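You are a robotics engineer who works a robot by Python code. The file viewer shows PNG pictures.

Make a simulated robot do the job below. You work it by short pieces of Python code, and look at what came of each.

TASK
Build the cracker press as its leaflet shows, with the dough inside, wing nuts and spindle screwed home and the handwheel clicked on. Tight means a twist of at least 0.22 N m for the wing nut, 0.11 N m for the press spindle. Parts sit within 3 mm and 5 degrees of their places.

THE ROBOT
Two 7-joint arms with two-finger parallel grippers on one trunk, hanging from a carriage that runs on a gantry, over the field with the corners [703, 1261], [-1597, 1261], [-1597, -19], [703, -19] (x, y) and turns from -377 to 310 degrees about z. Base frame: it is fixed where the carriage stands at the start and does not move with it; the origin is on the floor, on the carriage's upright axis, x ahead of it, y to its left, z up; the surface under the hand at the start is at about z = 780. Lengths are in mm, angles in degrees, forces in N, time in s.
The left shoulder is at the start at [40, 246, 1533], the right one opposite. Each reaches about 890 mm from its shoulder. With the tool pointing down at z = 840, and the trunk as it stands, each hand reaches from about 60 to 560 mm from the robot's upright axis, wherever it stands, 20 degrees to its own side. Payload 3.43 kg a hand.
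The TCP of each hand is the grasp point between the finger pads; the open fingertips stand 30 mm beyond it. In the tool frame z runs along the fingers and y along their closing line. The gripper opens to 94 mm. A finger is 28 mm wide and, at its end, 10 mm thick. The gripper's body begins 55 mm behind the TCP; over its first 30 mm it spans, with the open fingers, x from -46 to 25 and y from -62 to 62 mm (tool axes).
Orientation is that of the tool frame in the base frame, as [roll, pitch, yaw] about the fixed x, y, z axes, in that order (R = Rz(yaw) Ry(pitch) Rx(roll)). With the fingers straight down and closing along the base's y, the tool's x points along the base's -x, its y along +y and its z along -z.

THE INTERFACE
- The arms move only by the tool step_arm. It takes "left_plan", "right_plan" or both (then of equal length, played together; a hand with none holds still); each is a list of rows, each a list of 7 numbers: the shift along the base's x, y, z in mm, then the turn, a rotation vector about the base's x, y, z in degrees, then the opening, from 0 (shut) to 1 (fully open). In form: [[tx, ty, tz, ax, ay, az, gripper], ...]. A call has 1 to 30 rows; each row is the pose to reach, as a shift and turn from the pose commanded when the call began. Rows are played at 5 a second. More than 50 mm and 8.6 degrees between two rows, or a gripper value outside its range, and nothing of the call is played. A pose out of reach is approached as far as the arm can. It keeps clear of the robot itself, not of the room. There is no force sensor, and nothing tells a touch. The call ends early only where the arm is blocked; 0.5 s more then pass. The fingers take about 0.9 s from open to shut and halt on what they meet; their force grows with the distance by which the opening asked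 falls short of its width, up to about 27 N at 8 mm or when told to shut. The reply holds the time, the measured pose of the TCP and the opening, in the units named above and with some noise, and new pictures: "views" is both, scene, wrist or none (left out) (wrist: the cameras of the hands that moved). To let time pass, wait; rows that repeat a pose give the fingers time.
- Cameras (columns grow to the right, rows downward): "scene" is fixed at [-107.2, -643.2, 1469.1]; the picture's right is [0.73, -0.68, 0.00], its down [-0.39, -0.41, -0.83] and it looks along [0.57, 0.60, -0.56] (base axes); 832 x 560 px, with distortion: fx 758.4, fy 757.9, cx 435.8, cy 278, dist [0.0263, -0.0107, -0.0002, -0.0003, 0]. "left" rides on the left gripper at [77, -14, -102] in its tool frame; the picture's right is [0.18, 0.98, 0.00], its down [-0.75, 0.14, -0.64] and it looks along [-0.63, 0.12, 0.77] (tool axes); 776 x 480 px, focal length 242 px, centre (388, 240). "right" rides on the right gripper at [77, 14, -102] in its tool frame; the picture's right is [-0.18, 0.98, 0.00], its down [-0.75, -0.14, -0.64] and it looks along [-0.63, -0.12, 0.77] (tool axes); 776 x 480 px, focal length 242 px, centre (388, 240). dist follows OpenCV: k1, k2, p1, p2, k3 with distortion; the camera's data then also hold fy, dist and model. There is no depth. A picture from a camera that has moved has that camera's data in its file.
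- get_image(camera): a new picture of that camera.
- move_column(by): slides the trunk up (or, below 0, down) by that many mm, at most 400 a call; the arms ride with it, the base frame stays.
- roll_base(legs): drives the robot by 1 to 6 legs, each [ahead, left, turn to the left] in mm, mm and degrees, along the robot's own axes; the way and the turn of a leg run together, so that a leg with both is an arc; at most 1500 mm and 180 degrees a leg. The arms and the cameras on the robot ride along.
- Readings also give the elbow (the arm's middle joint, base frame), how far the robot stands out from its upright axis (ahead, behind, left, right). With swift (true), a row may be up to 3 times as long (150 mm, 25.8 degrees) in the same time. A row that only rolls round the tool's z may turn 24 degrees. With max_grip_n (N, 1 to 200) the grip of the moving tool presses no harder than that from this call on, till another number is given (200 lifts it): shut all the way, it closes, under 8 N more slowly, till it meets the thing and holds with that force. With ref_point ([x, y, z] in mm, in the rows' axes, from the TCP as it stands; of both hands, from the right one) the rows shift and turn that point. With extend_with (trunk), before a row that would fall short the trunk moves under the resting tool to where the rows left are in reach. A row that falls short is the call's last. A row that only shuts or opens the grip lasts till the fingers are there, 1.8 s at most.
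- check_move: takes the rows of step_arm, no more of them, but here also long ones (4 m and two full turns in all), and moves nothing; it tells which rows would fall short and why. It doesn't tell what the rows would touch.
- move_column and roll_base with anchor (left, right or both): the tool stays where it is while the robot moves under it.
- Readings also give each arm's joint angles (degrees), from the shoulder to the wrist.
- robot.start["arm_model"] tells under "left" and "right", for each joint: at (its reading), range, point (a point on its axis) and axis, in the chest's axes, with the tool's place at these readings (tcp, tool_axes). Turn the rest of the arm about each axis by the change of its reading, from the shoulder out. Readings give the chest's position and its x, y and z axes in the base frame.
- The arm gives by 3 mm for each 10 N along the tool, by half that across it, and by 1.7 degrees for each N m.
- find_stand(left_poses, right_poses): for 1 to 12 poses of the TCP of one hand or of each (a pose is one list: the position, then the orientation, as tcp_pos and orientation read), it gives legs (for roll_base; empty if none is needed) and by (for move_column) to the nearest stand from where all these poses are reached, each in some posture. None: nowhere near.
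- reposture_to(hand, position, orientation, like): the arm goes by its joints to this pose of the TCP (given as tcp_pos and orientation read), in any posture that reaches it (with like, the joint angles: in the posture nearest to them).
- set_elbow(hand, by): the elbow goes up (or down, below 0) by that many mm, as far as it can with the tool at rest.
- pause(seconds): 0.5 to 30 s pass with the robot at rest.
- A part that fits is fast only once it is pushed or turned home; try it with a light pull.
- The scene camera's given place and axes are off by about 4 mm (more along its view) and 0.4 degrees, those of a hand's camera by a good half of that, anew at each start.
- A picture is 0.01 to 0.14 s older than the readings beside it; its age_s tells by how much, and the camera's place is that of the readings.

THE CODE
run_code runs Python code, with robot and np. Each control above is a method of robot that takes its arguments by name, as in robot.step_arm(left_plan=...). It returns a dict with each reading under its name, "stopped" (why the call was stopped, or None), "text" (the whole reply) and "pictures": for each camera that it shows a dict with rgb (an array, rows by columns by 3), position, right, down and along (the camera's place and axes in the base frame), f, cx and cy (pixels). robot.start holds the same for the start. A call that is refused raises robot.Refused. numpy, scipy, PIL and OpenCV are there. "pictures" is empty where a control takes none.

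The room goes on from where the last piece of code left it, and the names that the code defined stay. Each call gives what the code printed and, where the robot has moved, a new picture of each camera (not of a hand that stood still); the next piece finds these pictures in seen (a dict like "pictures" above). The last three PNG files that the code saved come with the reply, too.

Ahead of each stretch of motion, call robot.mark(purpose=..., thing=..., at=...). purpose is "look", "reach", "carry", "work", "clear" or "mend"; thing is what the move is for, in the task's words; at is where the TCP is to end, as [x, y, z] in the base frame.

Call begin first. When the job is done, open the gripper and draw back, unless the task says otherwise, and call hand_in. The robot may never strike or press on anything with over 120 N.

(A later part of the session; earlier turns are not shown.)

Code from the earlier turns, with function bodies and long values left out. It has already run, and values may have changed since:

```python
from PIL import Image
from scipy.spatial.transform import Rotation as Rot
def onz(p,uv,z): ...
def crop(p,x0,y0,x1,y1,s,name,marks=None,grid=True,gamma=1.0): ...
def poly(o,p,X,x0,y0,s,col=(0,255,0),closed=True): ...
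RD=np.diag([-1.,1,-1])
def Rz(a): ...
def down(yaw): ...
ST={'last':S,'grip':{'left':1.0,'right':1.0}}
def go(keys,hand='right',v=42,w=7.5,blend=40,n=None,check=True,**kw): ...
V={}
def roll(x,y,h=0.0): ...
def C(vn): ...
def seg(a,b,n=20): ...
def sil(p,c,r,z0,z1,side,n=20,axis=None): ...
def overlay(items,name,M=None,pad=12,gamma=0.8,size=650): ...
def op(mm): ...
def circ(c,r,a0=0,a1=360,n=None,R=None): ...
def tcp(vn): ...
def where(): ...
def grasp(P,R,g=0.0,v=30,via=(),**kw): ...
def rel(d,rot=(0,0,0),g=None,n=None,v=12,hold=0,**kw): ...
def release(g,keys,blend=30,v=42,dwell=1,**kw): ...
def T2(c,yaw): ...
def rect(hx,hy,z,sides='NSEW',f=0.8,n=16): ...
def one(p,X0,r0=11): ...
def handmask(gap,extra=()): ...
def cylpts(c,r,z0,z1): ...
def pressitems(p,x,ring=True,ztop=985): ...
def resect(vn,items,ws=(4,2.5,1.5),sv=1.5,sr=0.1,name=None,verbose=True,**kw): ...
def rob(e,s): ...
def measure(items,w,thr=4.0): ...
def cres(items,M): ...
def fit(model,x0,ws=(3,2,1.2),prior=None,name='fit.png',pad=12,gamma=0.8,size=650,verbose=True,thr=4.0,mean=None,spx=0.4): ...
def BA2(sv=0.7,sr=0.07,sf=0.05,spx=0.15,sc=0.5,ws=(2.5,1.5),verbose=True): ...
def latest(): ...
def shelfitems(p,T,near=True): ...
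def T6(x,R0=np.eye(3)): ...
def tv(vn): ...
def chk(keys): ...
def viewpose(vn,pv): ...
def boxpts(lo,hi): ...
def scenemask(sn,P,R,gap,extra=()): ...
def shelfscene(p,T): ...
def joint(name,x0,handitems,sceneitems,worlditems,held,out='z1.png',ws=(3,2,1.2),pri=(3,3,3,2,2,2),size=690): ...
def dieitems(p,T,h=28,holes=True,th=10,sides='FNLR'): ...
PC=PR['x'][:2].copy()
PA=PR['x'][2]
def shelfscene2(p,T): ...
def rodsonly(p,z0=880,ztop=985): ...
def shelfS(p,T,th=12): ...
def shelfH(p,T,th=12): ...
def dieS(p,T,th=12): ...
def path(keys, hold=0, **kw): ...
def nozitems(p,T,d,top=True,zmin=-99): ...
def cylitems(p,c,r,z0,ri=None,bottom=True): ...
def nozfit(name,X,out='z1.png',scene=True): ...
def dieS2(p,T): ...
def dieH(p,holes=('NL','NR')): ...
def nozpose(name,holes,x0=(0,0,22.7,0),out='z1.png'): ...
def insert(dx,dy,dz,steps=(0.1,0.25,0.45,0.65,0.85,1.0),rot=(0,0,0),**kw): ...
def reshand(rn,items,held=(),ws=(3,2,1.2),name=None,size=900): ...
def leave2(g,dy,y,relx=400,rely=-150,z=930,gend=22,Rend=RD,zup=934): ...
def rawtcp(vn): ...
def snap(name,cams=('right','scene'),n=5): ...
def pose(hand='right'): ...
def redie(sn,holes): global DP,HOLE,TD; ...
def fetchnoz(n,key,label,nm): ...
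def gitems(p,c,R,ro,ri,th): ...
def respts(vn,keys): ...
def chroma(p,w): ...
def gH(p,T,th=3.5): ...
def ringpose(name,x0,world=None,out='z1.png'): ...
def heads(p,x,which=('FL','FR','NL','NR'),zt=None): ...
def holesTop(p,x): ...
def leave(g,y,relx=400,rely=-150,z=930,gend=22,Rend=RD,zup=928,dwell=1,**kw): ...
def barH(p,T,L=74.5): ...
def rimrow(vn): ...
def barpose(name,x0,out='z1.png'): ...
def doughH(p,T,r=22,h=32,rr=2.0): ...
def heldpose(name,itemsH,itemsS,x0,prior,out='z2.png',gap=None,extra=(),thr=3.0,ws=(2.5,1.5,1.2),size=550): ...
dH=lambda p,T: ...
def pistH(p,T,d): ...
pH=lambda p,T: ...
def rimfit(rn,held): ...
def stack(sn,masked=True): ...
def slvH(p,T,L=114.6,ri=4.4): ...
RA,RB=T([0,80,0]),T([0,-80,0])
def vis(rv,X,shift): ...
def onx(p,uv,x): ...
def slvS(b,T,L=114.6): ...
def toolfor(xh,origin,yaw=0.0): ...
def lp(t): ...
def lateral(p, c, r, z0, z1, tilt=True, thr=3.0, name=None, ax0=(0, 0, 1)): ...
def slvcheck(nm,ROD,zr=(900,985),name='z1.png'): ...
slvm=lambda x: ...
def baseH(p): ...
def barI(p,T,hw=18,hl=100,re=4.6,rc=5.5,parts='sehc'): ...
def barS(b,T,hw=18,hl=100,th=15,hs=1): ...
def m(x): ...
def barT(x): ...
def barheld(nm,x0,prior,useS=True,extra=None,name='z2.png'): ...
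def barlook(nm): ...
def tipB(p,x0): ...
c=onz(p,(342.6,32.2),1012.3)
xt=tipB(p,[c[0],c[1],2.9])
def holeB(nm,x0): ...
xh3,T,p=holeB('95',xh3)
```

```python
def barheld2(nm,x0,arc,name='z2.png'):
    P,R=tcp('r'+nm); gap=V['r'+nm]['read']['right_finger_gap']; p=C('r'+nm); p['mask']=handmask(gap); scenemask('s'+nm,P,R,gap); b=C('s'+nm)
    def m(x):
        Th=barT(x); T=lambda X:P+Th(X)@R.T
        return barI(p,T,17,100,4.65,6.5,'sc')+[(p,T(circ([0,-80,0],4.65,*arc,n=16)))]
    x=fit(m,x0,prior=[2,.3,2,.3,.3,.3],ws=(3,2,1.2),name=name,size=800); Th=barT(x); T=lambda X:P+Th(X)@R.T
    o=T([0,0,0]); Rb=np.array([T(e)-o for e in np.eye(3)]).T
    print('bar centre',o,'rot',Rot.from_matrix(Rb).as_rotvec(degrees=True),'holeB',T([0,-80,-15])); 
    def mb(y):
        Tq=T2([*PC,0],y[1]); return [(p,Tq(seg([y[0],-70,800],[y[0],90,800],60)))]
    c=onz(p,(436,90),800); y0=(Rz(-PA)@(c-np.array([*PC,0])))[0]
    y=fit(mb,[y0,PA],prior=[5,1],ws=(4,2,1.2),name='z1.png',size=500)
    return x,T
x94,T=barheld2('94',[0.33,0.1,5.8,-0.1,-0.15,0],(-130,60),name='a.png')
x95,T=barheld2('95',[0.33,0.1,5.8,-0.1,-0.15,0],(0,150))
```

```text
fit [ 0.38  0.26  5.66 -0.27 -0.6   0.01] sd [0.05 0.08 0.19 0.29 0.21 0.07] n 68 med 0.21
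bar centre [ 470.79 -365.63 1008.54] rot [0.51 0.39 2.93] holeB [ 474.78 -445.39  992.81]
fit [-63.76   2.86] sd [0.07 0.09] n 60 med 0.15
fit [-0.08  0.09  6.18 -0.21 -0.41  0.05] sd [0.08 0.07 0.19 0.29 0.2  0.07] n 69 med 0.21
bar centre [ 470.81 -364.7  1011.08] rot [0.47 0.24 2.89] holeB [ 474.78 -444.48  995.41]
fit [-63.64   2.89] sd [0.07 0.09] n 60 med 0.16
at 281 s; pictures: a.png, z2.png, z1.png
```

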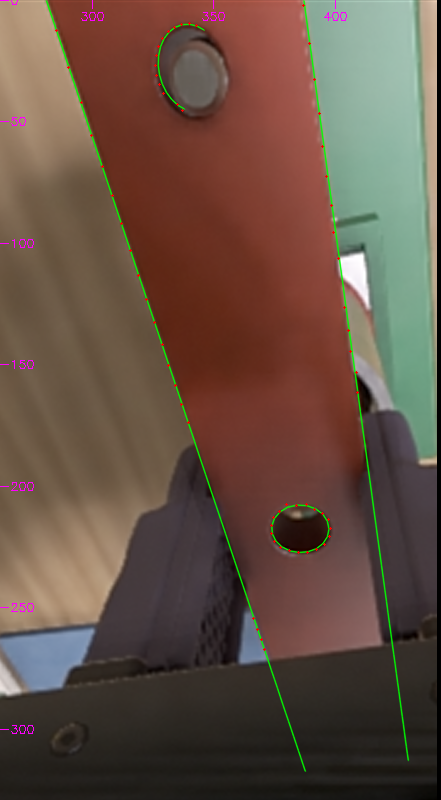

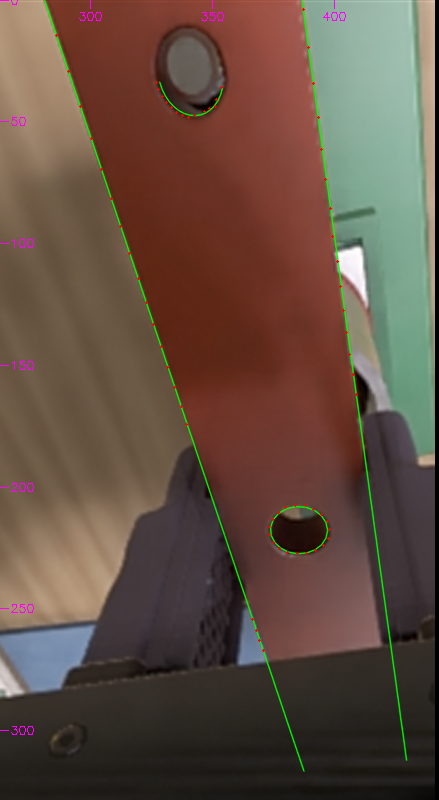

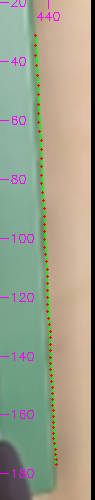

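```python
path([[-0.25,-0.6,-1.0,0,0,0],[-0.25,-0.7,-2.3,0,0,0],[-0.25,-0.75,-3.6,0,0,0],[-0.25,-0.8,-5,0,0,0],[-0.25,-0.8,-6.5,0,0,0]])
snap('96'); where()
x96,T=barheld2('96',x95,(0,60))
crop(V['r96'],315,0,370,60,12,'a.png',gamma=.6);
```

```text
t 282.1 stopped None tcp [471.2, -366.8, 1010.4] [-179.9, 0.0, -87.2] gap 33.9 q [77.5, 53.1, -121.7, 87.7, -48.0, -5.9, 32.4] base [35.2, 19.1, 0.4] chest [33.7, 12.4, 1533.7]
TCP [ 470.7  -364.69 1009.83] rot [-0.01 -0.04 92.89]
TCP [ 470.7  -364.69 1009.83] rot [-0.01 -0.04 92.89]
fit [-0.33  0.07  6.19 -0.3  -0.42  0.07] sd [0.1  0.08 0.2  0.29 0.2  0.08] n 70 med 0.18
bar centre [ 470.62 -364.36 1003.64] rot [0.43 0.28 2.82] holeB [ 474.48 -444.15  988.03]
fit [-63.18   2.78] sd [0.07 0.09] n 60 med 0.15
at 282 s; pictures: scene, right, z2.png, z1.png, a.png
```

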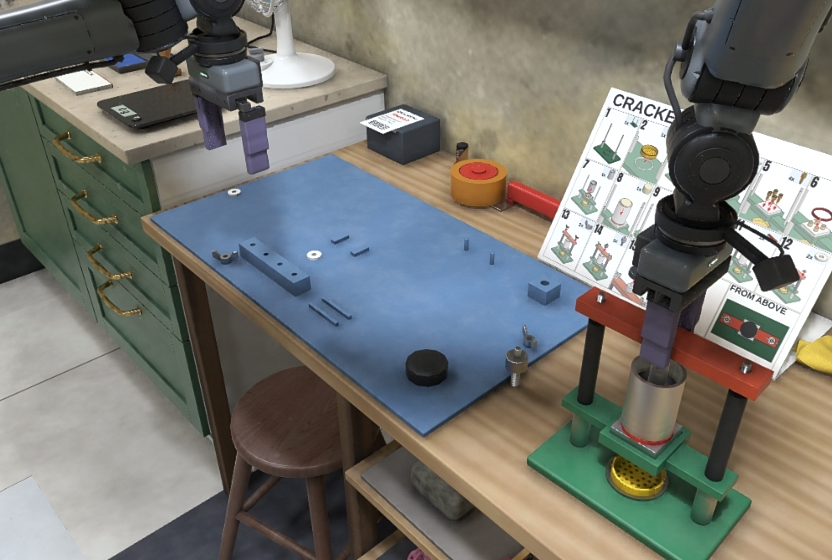

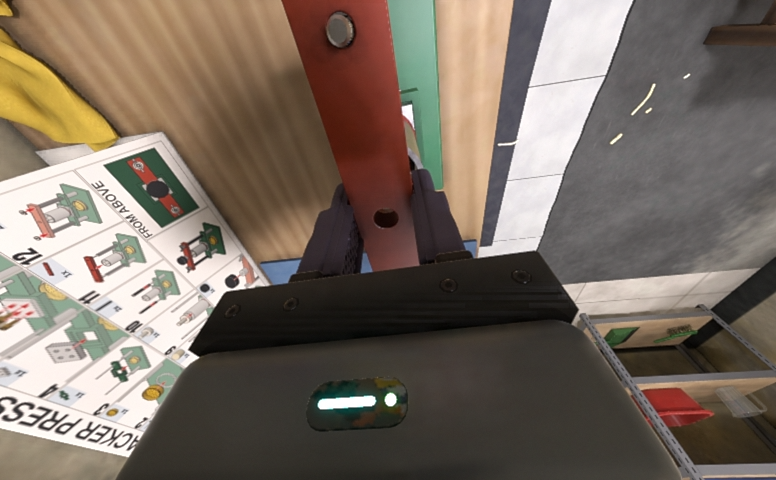

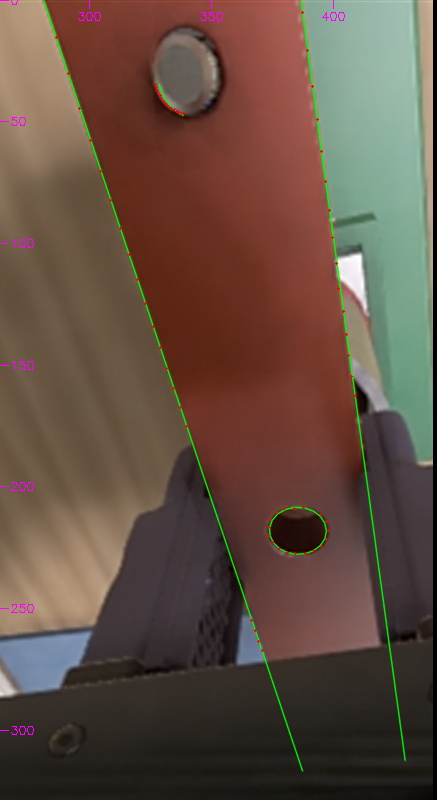

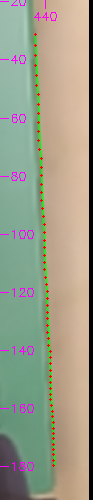

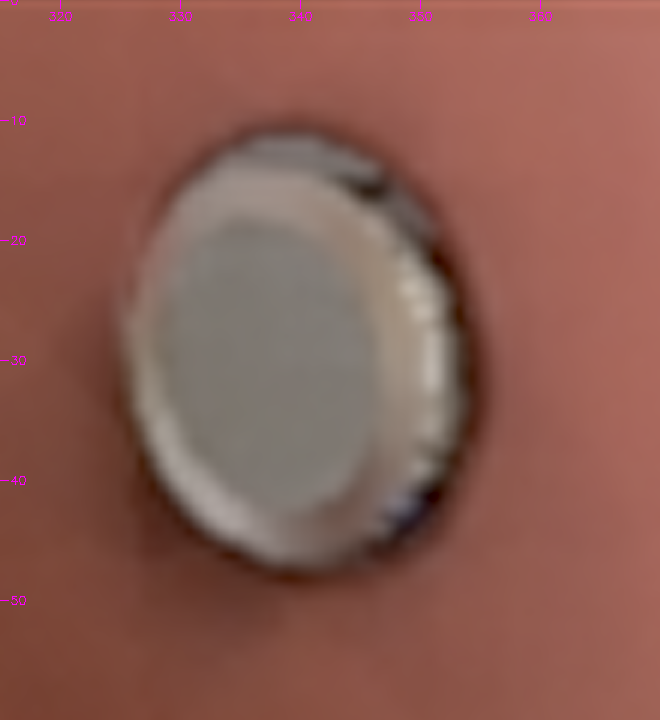

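```python
robot.mark(purpose='carry',thing='crossbar',at=[470.5,-364.6,997])
insert(0,0,-14.2,steps=(0.25,0.6,0.85,1.0))
snap('97'); where()
xh97,T=barheld('97',x96,[.3,.3,3,.4,1,.3],name='z2.png')
```

```text
t 283.1 stopped None tcp [471.1, -366.3, 997.6] [180.0, 0.0, -87.2] gap 33.9 q [75.9, 51.9, -121.6, 85.7, -46.9, -5.7, 32.0] base [35.1, 19.1, 0.4] chest [33.7, 12.2, 1533.8]
TCP [ 470.92 -365.96  997.89] rot [ 0.11  0.03 92.92]
TCP [ 470.92 -365.96  997.89] rot [ 0.11  0.03 92.92]
fit [-0.55  0.13  5.42 -0.27 -0.02  0.08] sd [0.06 0.08 0.1  0.32 0.08 0.07] n 142 med 0.24
bar centre [ 470.76 -365.42  992.46] rot [0.06 0.36 2.84] holes [ 466.71 -285.51  977.55] [ 474.62 -445.31  977.37]
at 283 s; pictures: scene, right, z2.png
```

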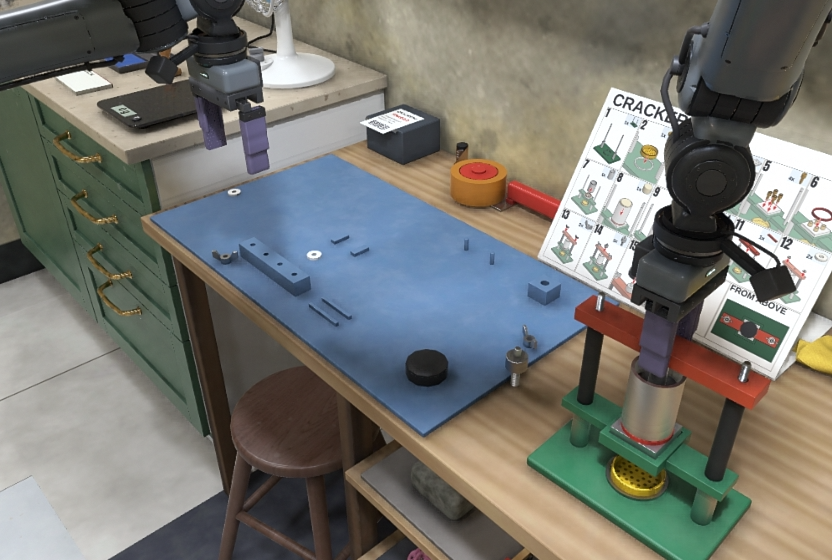

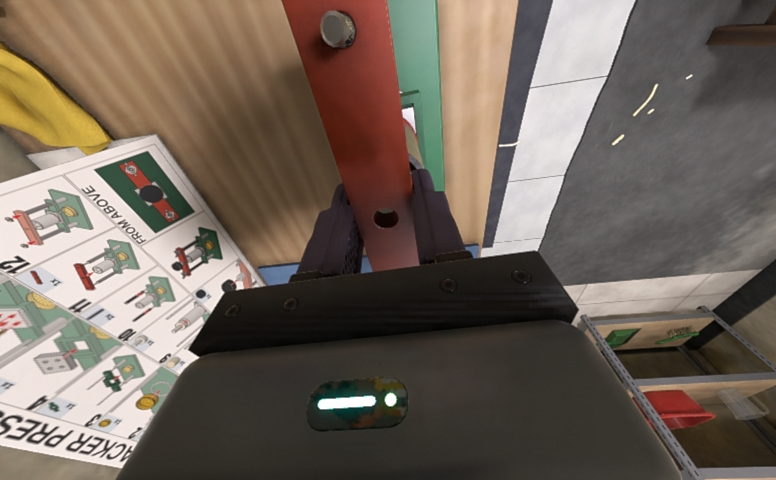

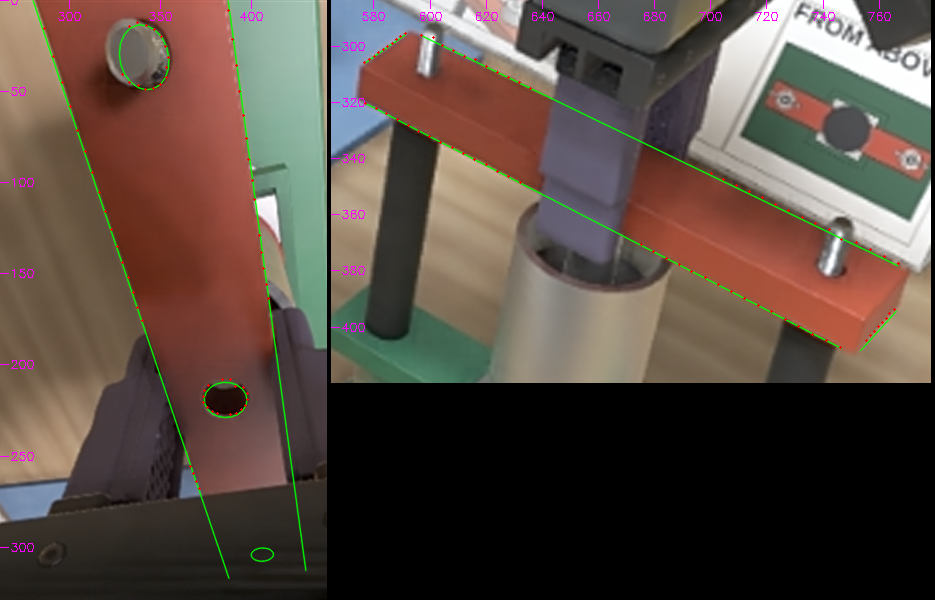

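```python
robot.mark(purpose='clear',thing='crossbar',at=[450,-120,900])
P,R=pose()
release(op(54),[((P[0],P[1],1042),None,None),((405,-320,1048),down(90),op(40)),((405,-215,990),None,None),((450,-120,900),down(90),op(40))],blend=[14,40,40],dwell=1)
snap('98')
robot.mark(purpose='reach',thing='washer 1',at=[479,283,819.6])
P,R=pose(); bx,by,_=ST['last']['robot x, y, heading']
roll(bx+479-P[0],by+283-P[1]); snap('99'); where()
```

```text
t 286.2 stopped None tcp [450.3, -122.9, 896.7] [-179.8, -0.3, -90.3] gap 39.9 q [60.7, 17.9, -118.3, 69.5, -45.9, -14.5, 54.0] base [35.1, 19.1, 0.4] chest [34.5, 13.0, 1537.7]
TCP [ 449.87 -120.67  896.73] rot [-0.27 -0.01 89.87]
t 289.0 stopped None tcp [478.5, 275.8, 897.4] [-179.7, -0.2, -90.6] gap 39.9 q [60.7, 18.0, -118.3, 69.5, -45.9, -14.6, 54.0] base [60.6, 412.9, 0.3] chest [63.7, 413.2, 1536.5]
TCP [477.55 276.56 897.06] rot [-0.28  0.01 89.51]
at 289 s; pictures: scene, right, left
```

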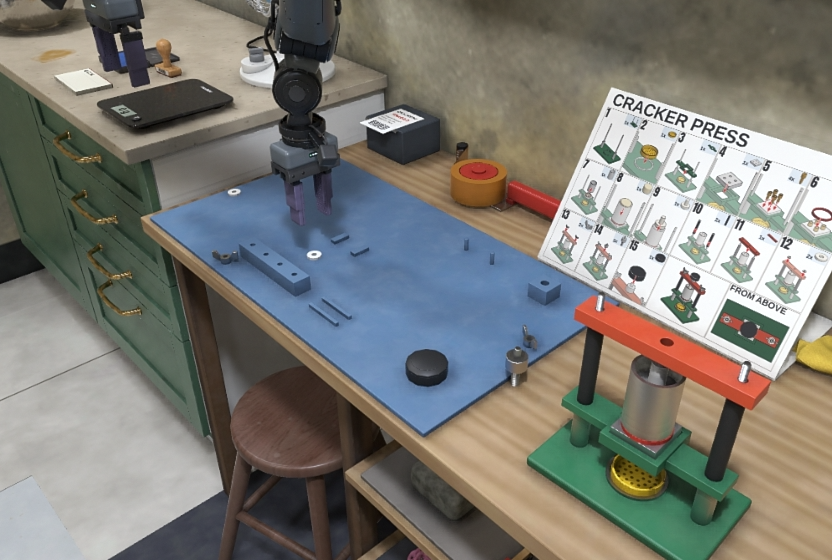

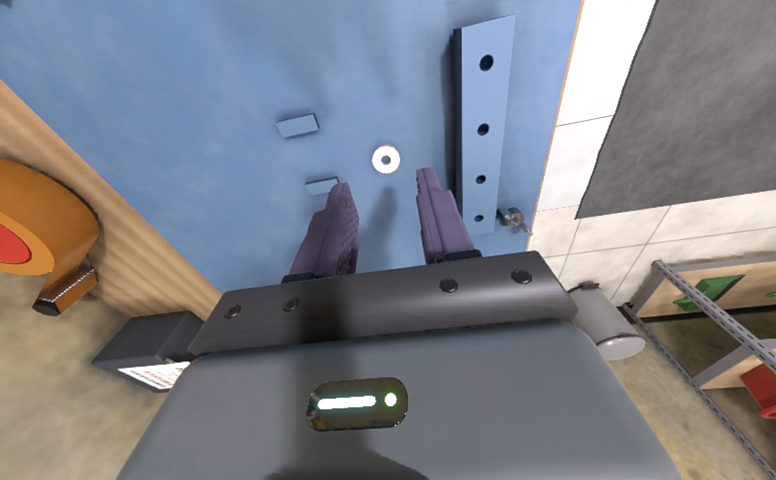

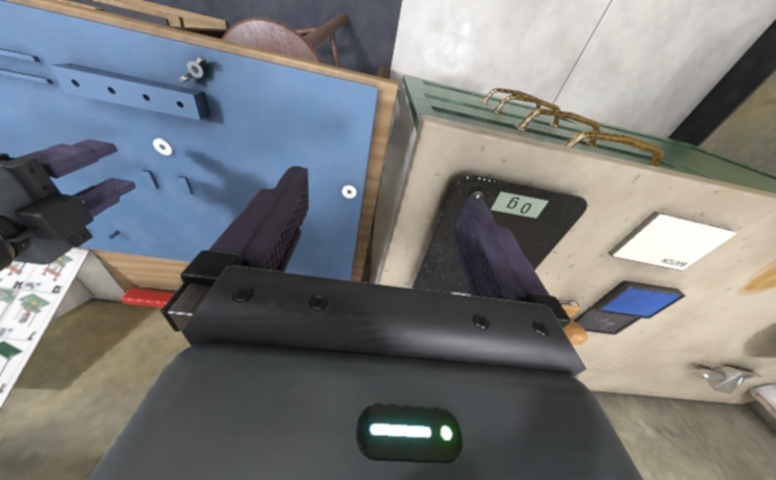

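```python
def washI(p,T,ro=12.0,ri=4.3,th=3.0):
    o=T([0,0,0]); R=np.array([T(e)-o for e in np.eye(3)]).T; loc=R.T@(p['position']-o); A=np.degrees(np.arctan2(loc[1],loc[0]))
    return [(p,T(circ([0,0,0],ro,A+100,A+260,20))),(p,T(circ([0,0,-th],ro,A-80,A+80,20))),(p,T(circ([0,0,0],ri,A-80,A+80,10))),(p,T(circ([0,0,-th],ri,A+100,A+260,10)))]
p=C('r99'); p['mask']=handmask(40); b=C('s98'); b.pop('mask',None)
def m(x):
    T=T2([x[0],x[1],x[2]],0); return washI(p,T,x[3],x[4],x[5])+washI(b,T,x[3],x[4],x[5])[:2]
xw=fit(m,[479,283,792.3,12,4.3,3],prior=[3,3,1.5,2,1,1.5],ws=(3,2,1.2),name='z1.png',size=500)
b=C('s99'); b.pop('mask',None)
def m(x):
    T=T6(np.r_[x[:3],x[3],0,x[4]]); return barS(b,T,17,100,15)+barI(b,T,17,100,4.65,6.5,'c')+[(b,T(seg([-17,-95,0],[-17,95,0],40))),(b,T(seg([-14,-100,0],[14,-100,0],10)))]
XB=fit(m,[*PC,992,0,PA],prior=[.3,.4,2,.5,.3],ws=(2.5,1.5,1.2),name='z2.png',size=900)
```

```text
fit [479.34 282.23 793.28  12.2    4.12   0.02] sd [0.08 0.12 0.29 0.09 0.1  0.38] n 100 med 0.10
fit [ 470.61 -364.97  991.91   -0.14    2.6 ] sd [0.27 0.13 0.23 0.11 0.14] n 169 med 0.13
at 289 s; pictures: z1.png, z2.png
```

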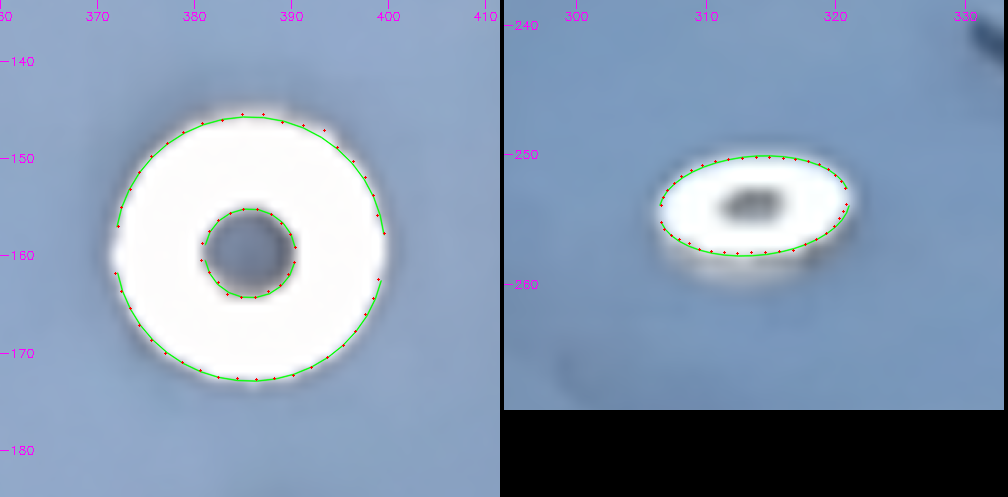

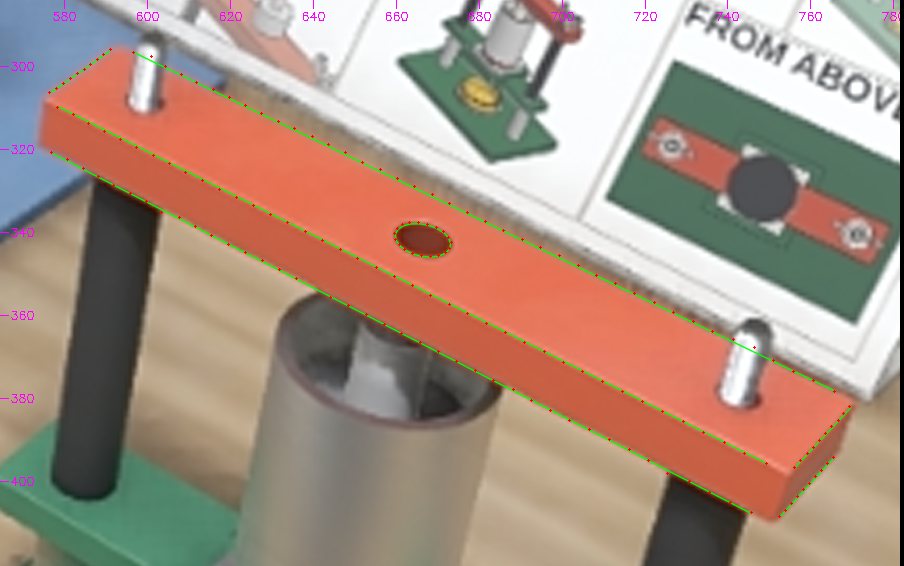

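```python
grasp(np.array([479.3,282.6,819.8]),down(90),via=[((479.3,282.6,840),down(90),op(36))],v=28,views='none')
snap('100'); gap=ST['last']['right_finger_gap']
def washheld(nm,x0,prior=(2,.5,1.5,1,1.5,.001),useS=False,name='z2.png'):
    P,R=tcp('r'+nm); gap=V['r'+nm]['read']['right_finger_gap']; p=C('r'+nm); p['mask']=handmask(gap); scenemask('s'+nm,P,R,gap); b=C('s'+nm)
    def m(x):
        Th=T6(x,RD); T=lambda X:P+Th(X)@R.T; return washI(p,T,12.0,4.3,4.0)+(washI(b,T,12,4.3,4)[:2] if useS else [])
    x=fit(m,x0,prior=prior,ws=(3,2,1.2),name=name,size=600,pad=20); Th=T6(x,RD); T=lambda X:P+Th(X)@R.T
    print('washer top',T([0,0,0])); return x,T
xw1,T=washheld('100',[0,0,26.8,0,0,0])
```

```text
t 291.2 stopped None tcp [480.8, 282.3, 821.8] [-179.8, -0.2, -90.0] gap 22.3 q [50.6, 7.4, -120.0, 44.7, -39.2, -7.1, 45.4] base [60.7, 413.3, 0.3] chest [63.7, 413.5, 1536.5]
TCP [480.24 283.06 820.19] rot [-0.24  0.07 89.97]
fit [ 0.35 -0.07 27.07  0.02 -0.7   0.  ] sd [0.46 0.13 0.86 0.8  1.01 0.  ] n 39 med 0.08
washer top [480.37 282.61 793.13]
at 291 s; pictures: scene, right, z2.png
```

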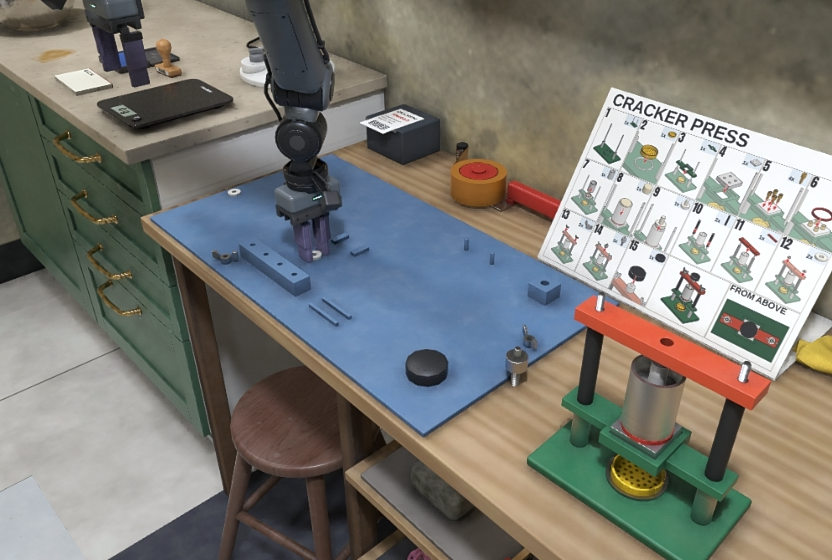

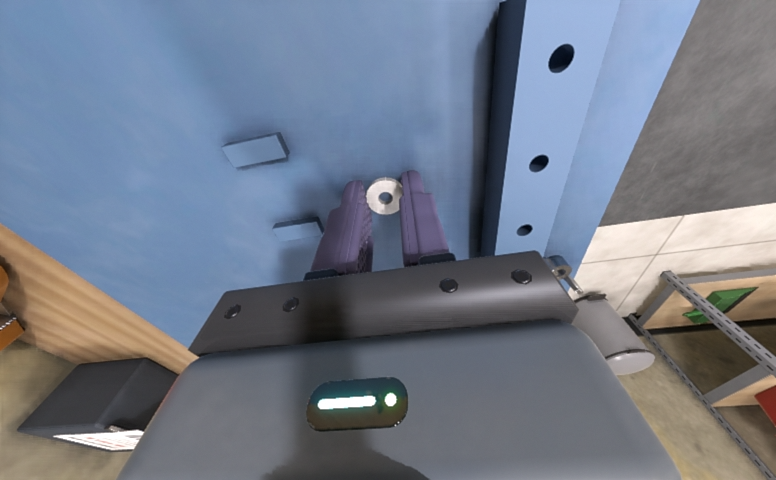

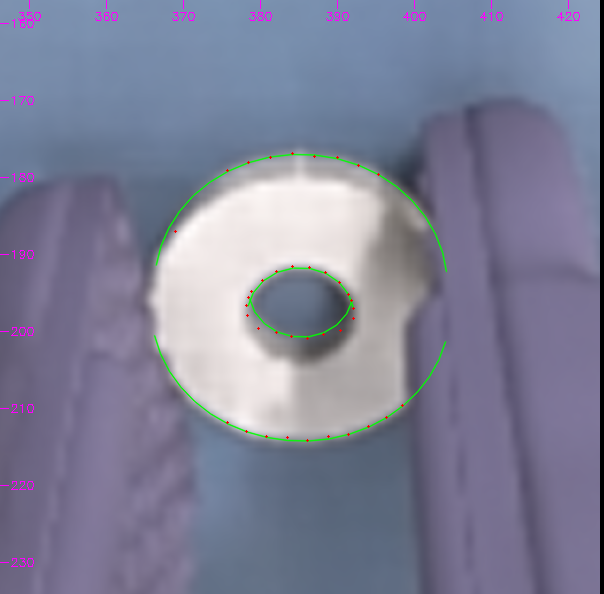

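```python
robot.mark(purpose='carry',thing='washer 1',at=[float(RA[0]),float(RA[1]),1023])
P,R=pose(); bx,by,_=ST['last']['chest position']
r=go([((P[0],P[1],P[2]+50),None,None),((bx+435,by-262,1064),down(92.8),None)],blend=[30],v=36,views='none'); print(ST['chk'][:100])
snap('101'); xw1b,T=washheld('101',xw1)
assert 21<r['right_finger_gap']<24 and r['stopped'] is None
roll(25,0); where()
```

```text
t 293.7 stopped None tcp [498.3, 147.9, 1064.0] [-179.7, 0.1, -87.4] gap 22.3 q [81.2, 44.9, -116.2, 98.8, -58.4, -11.0, 50.0] base [60.7, 413.3, 0.3] chest [62.6, 413.6, 1535.6]
every row is in reach
fit [ 0.02 -0.14 27.81  0.05 -0.97  0.  ] sd [0.46 0.15 0.88 0.84 1.05 0.  ] n 38 med 0.13
washer top [ 498.22  149.7  1036.04]
t 296.5 stopped None tcp [464.6, -261.8, 1064.2] [-179.7, 0.1, -87.4] gap 22.3 q [81.1, 44.8, -116.3, 98.7, -58.4, -11.0, 50.1] base [28.7, 0.6, 0.5] chest [28.4, 1.4, 1536.0]
TCP [ 464.19 -261.23 1064.21] rot [-0.07 -0.14 92.73]
at 296 s; pictures: scene, right, left, z2.png
```

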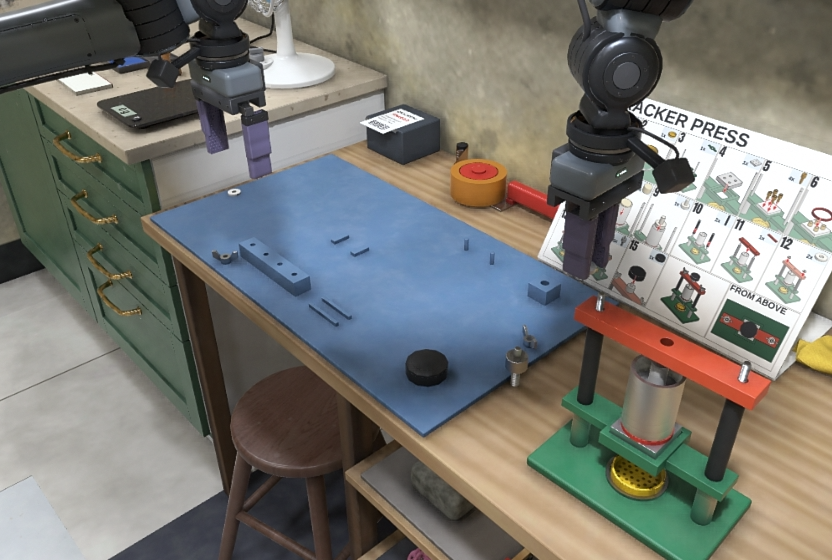

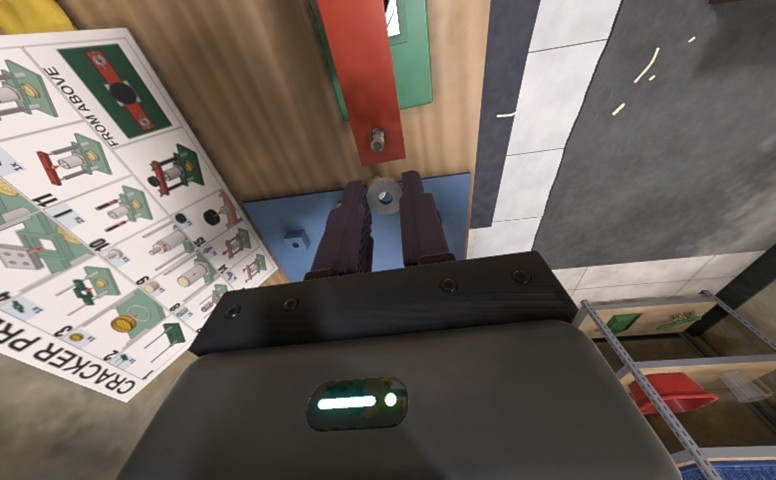

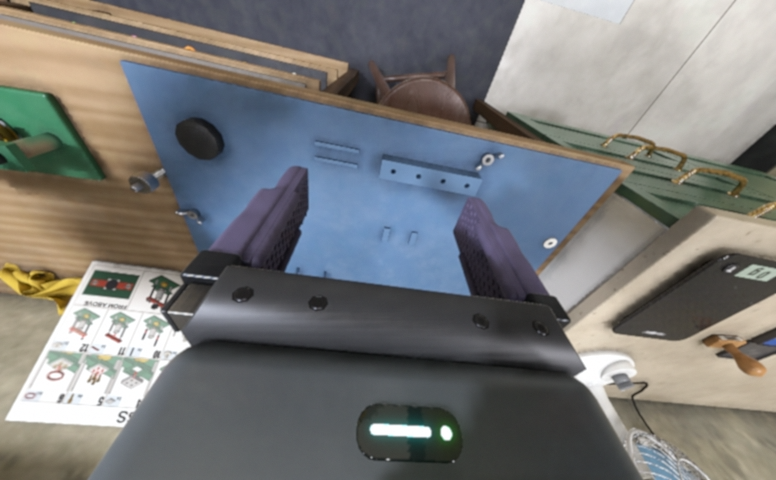

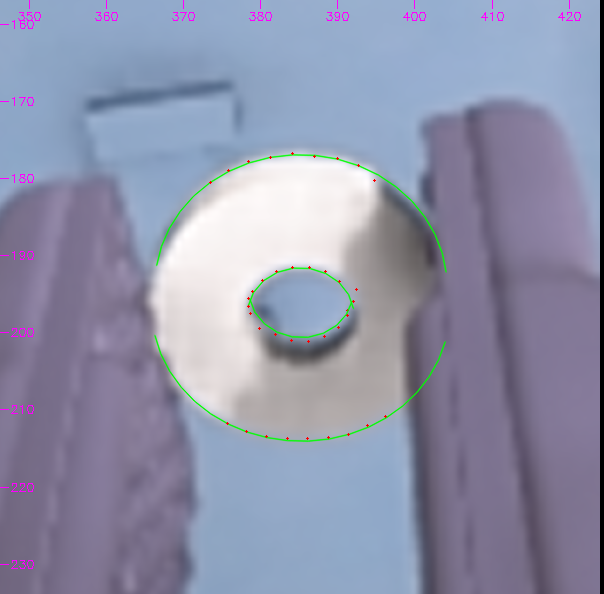

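```python
snap('102'); xw1=np.array([0.35,-0.08,27.05,0,0,0])
wm=[T6(xw1,RD)(cylpts([0,0],12.5,-4.5,0.5))]
p=C('r102'); p['mask']=handmask(22.3,wm)
def TBf(x): return T2(x[:3],x[3])
xb_=fit(lambda x:barI(p,TBf(x),17,100,4.65,6.5,'sec'),[470.6,-364.9,991.9,2.8],prior=[2,2,1,.3],ws=(3,2,1.2),name='z1.png',size=700)
def rodtop(p,c,dz=0):
    A=np.degrees(np.arctan2(p['position'][1]-c[1],p['position'][0]-c[0]))
    return [(p,circ([c[0],c[1],1012.3+dz],3.0,A-90,A+90,12)),(p,circ([c[0],c[1],1011.3+dz],4.0,A+110,A+250,12)),(p,sil(p,c[:2],4,995+dz,1010+dz,1,10)),(p,sil(p,c[:2],4,995+dz,1010+dz,-1,10))]
xr=fit(lambda x:rodtop(p,x,xb_[2]-991.9),RA[:2],prior=[2,2],ws=(2.5,1.5,1.2),name='z2.png',size=500,thr=2)
print('rod A in bar frame',Rz(-xb_[3])@(np.r_[xr,0]-np.r_[xb_[:2],0]))
```

```text
fit [ 470.16 -365.72  991.4     2.71] sd [0.1  0.19 0.4  0.09] n 56 med 0.10
fit [ 466.37 -284.98] sd [0.06 0.09] n 39 med 0.13
rod A in bar frame [ 0.04 80.83  0.  ]
at 296 s; pictures: z1.png, z2.png
```

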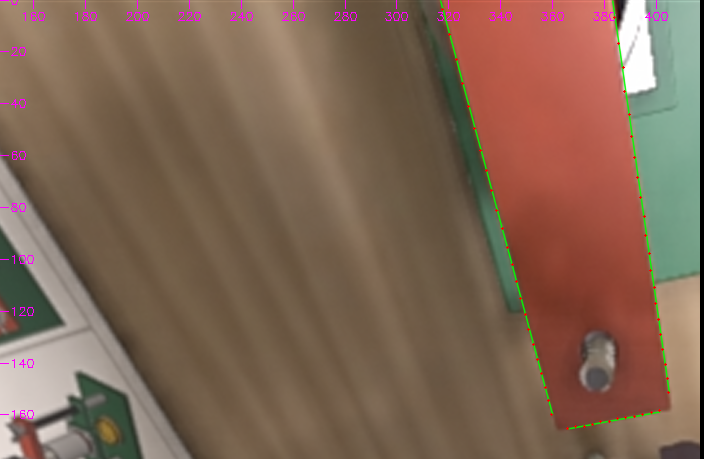

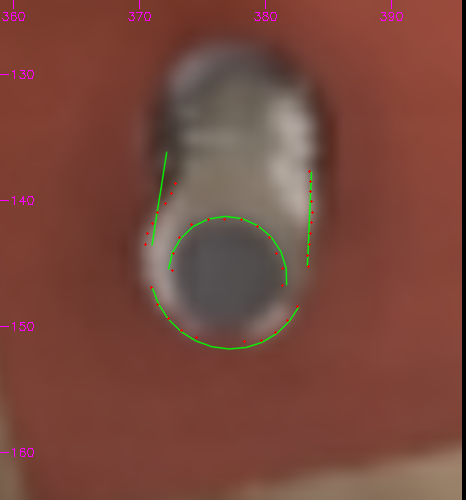

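```python
Pt,Rt=toolfor(xw1,[xr[0],xr[1],1019.8],92.8)
r=go([((Pt[0],Pt[1],1058),Rt,None),(Pt,Rt,None)],v=11,blend=[8],views='none')
snap('103'); where()
def washrod(nm,xw,end=1,rb=(0.0,80.5),name='a.png'):
    P,R=tcp('r'+nm); gap=V['r'+nm]['read']['right_finger_gap']; p=C('r'+nm); p['mask']=handmask(gap,[T6(xw,RD)(cylpts([0,0],12.5,-4.5,0.5))])
    xb_=fit(lambda x:barI(p,TBf(x),17,100,4.65,6.5,'sec'),[470.6,-365.1,991.9,2.8],prior=[2,2,.7,.2],ws=(3,2,1.2),name='z1.png',size=600)
    Rd=TBf(xb_)([rb[0],rb[1],0]); Rd[2]+=20.4; Th=T6(xw,RD); Wb=P+Th([0,0,-4])@R.T
    ROD=RA if rb[1]>0 else RB
    print('washer bottom - rod tip (by bar)',Wb-Rd,' (by map)',Wb-[ROD[0],ROD[1],1012.3])
    o=crop(p,365,175,405,218,16,None,gamma=0.6); o2=o.copy()
    for X,col in ((P+Th(circ([0,0,0],4.3))@R.T,(0,255,0)),(P+Th(circ([0,0,-4],4.3))@R.T,(0,255,255)),(circ(Rd-[0,0,1],4),(255,255,0)),(circ(Rd,3),(255,0,255))): poly(o2,p,X,365,175,16,col,False)
    Image.fromarray(np.hstack([o,o2])).save(name); return Wb-Rd
d=washrod('103',xw1)
```

```text
t 298.3 stopped None tcp [466.7, -285.1, 1047.5] [-179.7, 0.1, -87.4] gap 22.3 q [79.4, 46.4, -116.9, 95.8, -56.0, -10.7, 45.7] base [28.6, 0.2, 0.5] chest [28.4, 1.1, 1536.0]
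TCP [ 466.19 -284.22 1046.91] rot [ 0.01 -0.08 92.7 ]
fit [ 469.88 -366.04  991.35    2.65] sd [0.07 0.09 0.33 0.08] n 61 med 0.19
washer bottom - rod tip (by bar) [0.15 1.09 4.11]  (by map) [-0.33  0.14  3.56]
at 298 s; pictures: scene, right, z1.png, a.png
```

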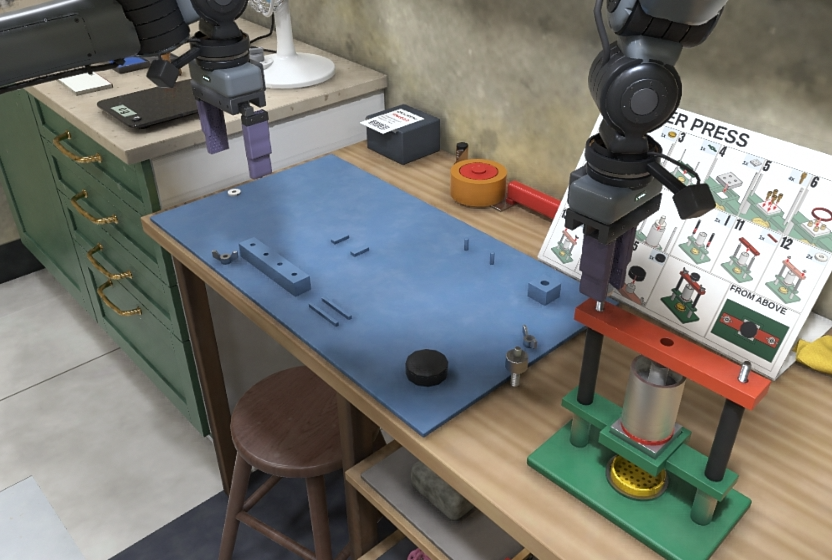

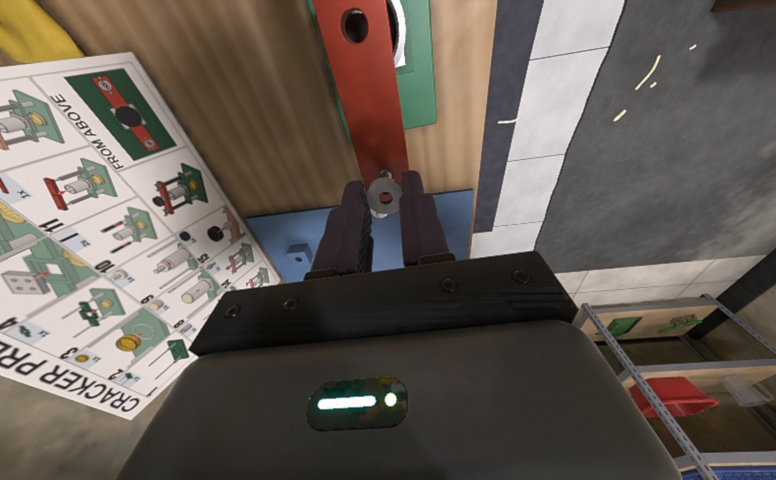

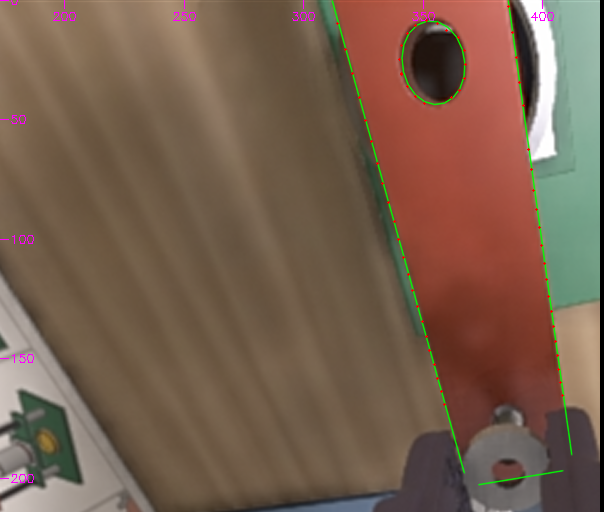

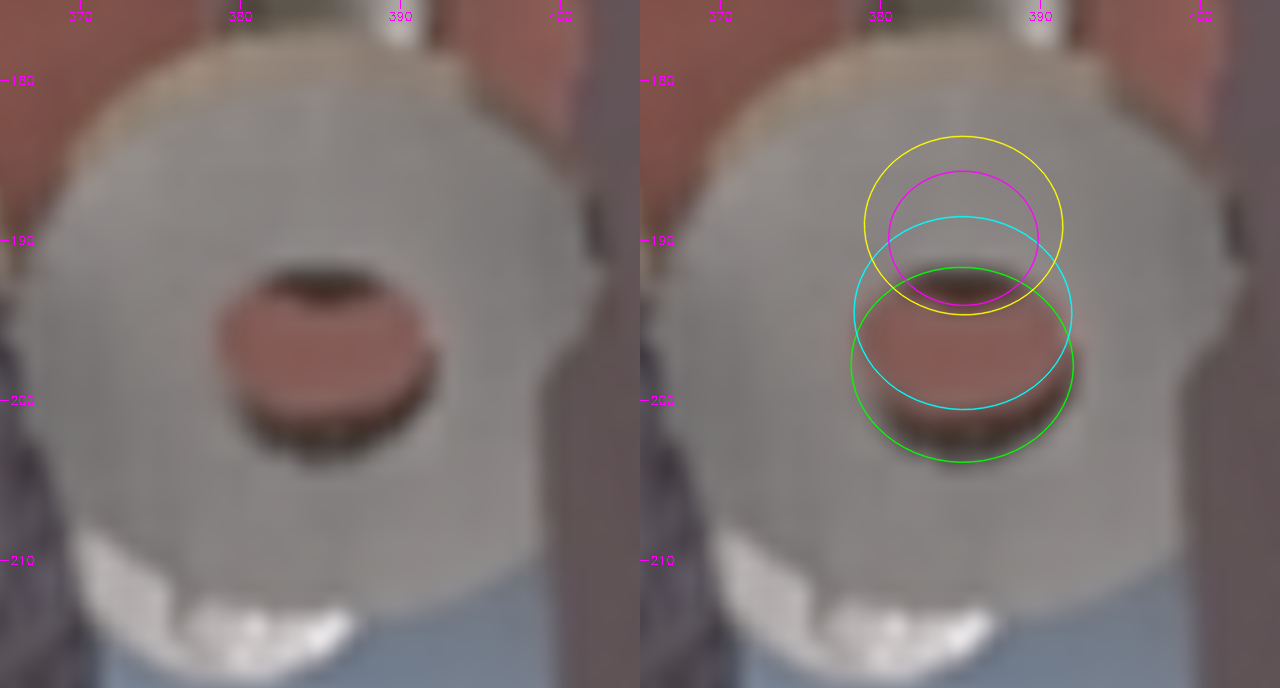

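```python
insert(-0.15,-1.05,-14,steps=(0.12,0.3,0.5,0.8,1.0))
snap('104'); where(); d=washrod('104',xw1)
```

```text
t 299.7 stopped None tcp [467.4, -286.7, 1033.2] [-179.8, 0.1, -87.2] gap 22.3 q [77.6, 45.6, -117.1, 93.8, -54.3, -10.9, 44.6] base [28.6, 0.2, 0.5] chest [28.3, 1.0, 1536.0]
TCP [ 466.63 -285.09 1032.6 ] rot [-0.01 -0.08 92.6 ]
TCP [ 466.63 -285.09 1032.6 ] rot [-0.01 -0.08 92.6 ]
fit [ 470.37 -365.65  991.36    2.56] sd [0.06 0.09 0.3  0.08] n 60 med 0.17
washer bottom - rod tip (by bar) [ -0.02  -0.18 -10.21]  (by map) [  0.12  -0.74 -10.75]
at 300 s; pictures: scene, right, z1.png, a.png
```

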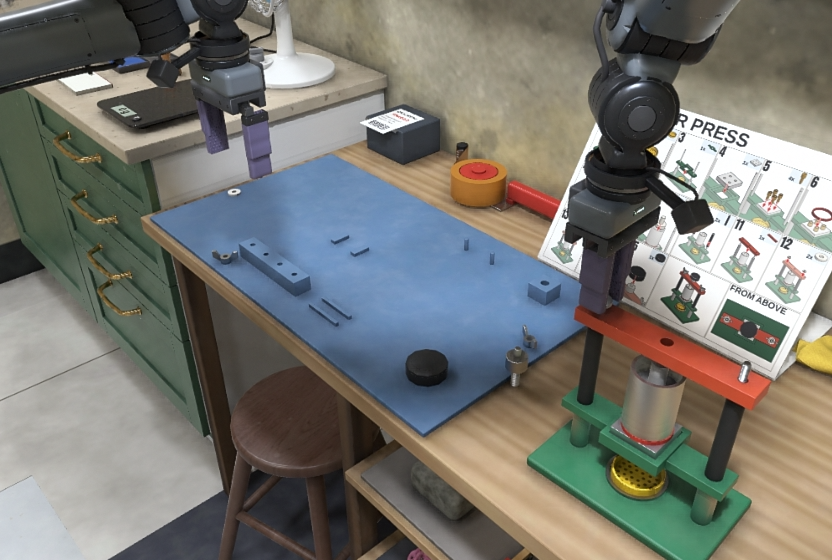

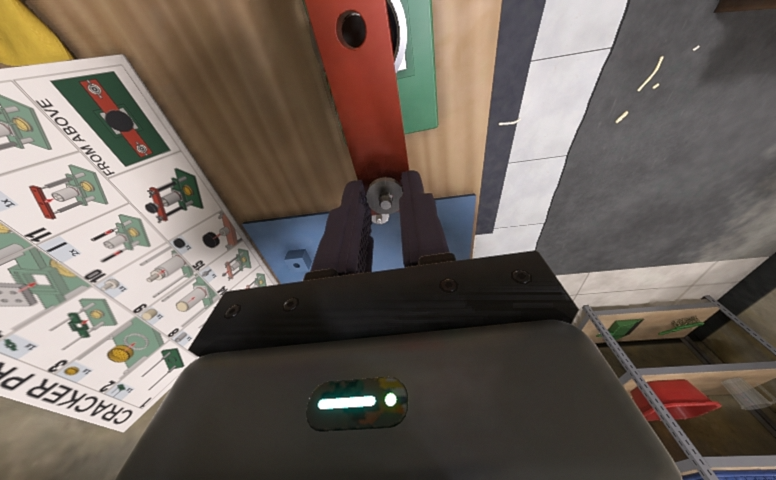

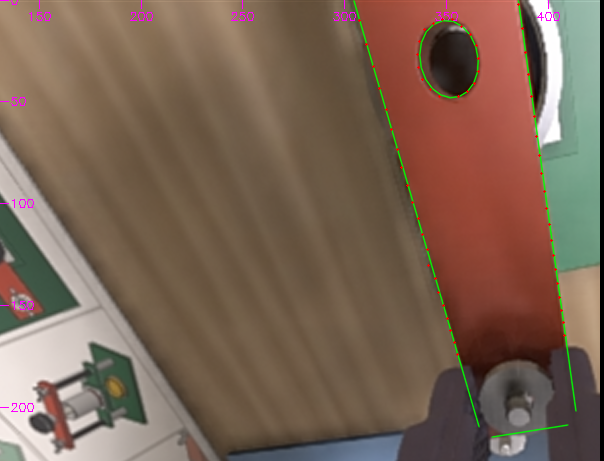

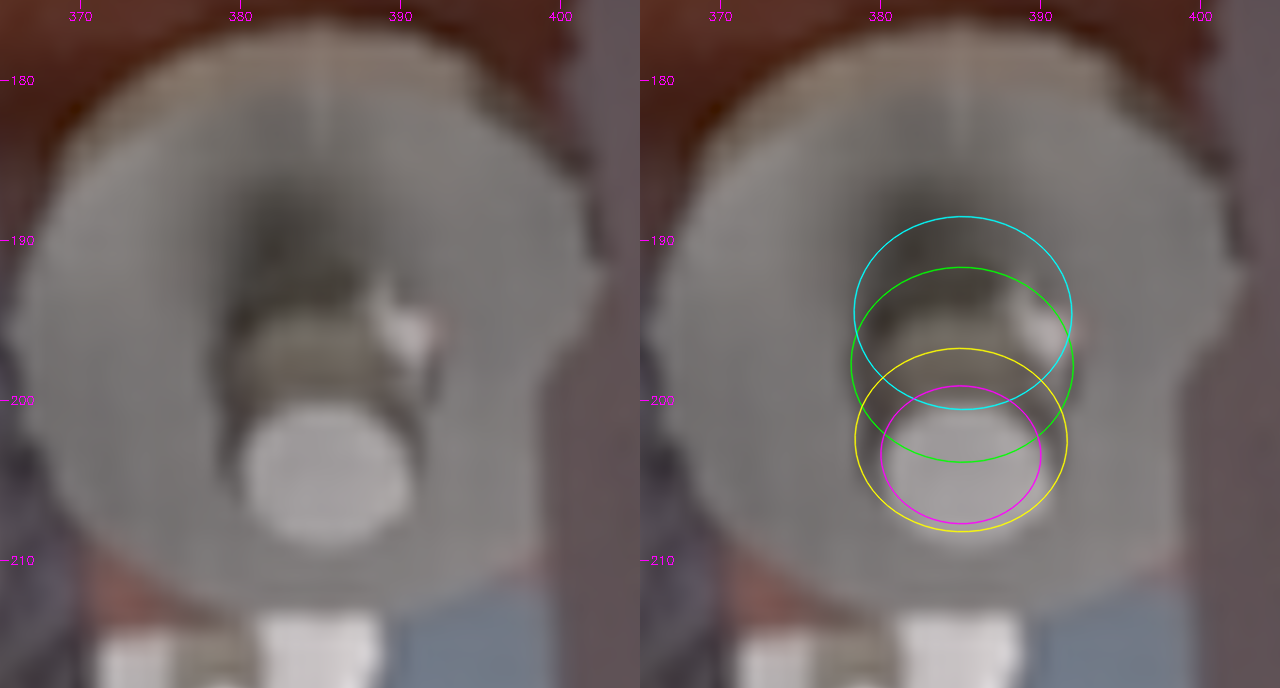

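```python
path([[-0.15,0.75,-2.5,0,0,0],[-0.15,0.75,-6,0,0,0],[-0.15,0.75,-8.5,0,0,0],[-0.15,0.75,-10.5,0,0,0]])
snap('105'); where(); d=washrod('105',xw1)
p=C('r105'); p['mask']=handmask(22.3); P,R=tcp('r105')
xx=fit(lambda x:washI(p,lambda X:P+T6(np.r_[x,0,0,0],RD)(X)@R.T,12,4.3,4)[:2],xw1[:3],prior=[.3,.3,2],name='z2.png',size=400,thr=2)
```

```text
t 300.6 stopped None tcp [466.6, -283.7, 1025.0] [-179.9, 0.0, -87.4] gap 22.3 q [76.6, 44.8, -117.1, 92.5, -53.6, -11.0, 44.2] base [28.6, 0.2, 0.5] chest [28.3, 0.9, 1536.0]
TCP [ 466.48 -282.95 1024.59] rot [-0.04 -0.08 92.69]
TCP [ 466.48 -282.95 1024.59] rot [-0.04 -0.08 92.69]
fit [ 470.35 -364.57  992.27    2.72] sd [0.06 0.08 0.21 0.09] n 61 med 0.22
washer bottom - rod tip (by bar) [  0.08   0.87 -19.14]  (by map) [ -0.02   1.39 -18.76]
fit [ 0.35 -0.08 26.95] sd [0.24 0.17 0.46] n 19 med 0.07
at 301 s; pictures: scene, right, z1.png, a.png, z2.png
```

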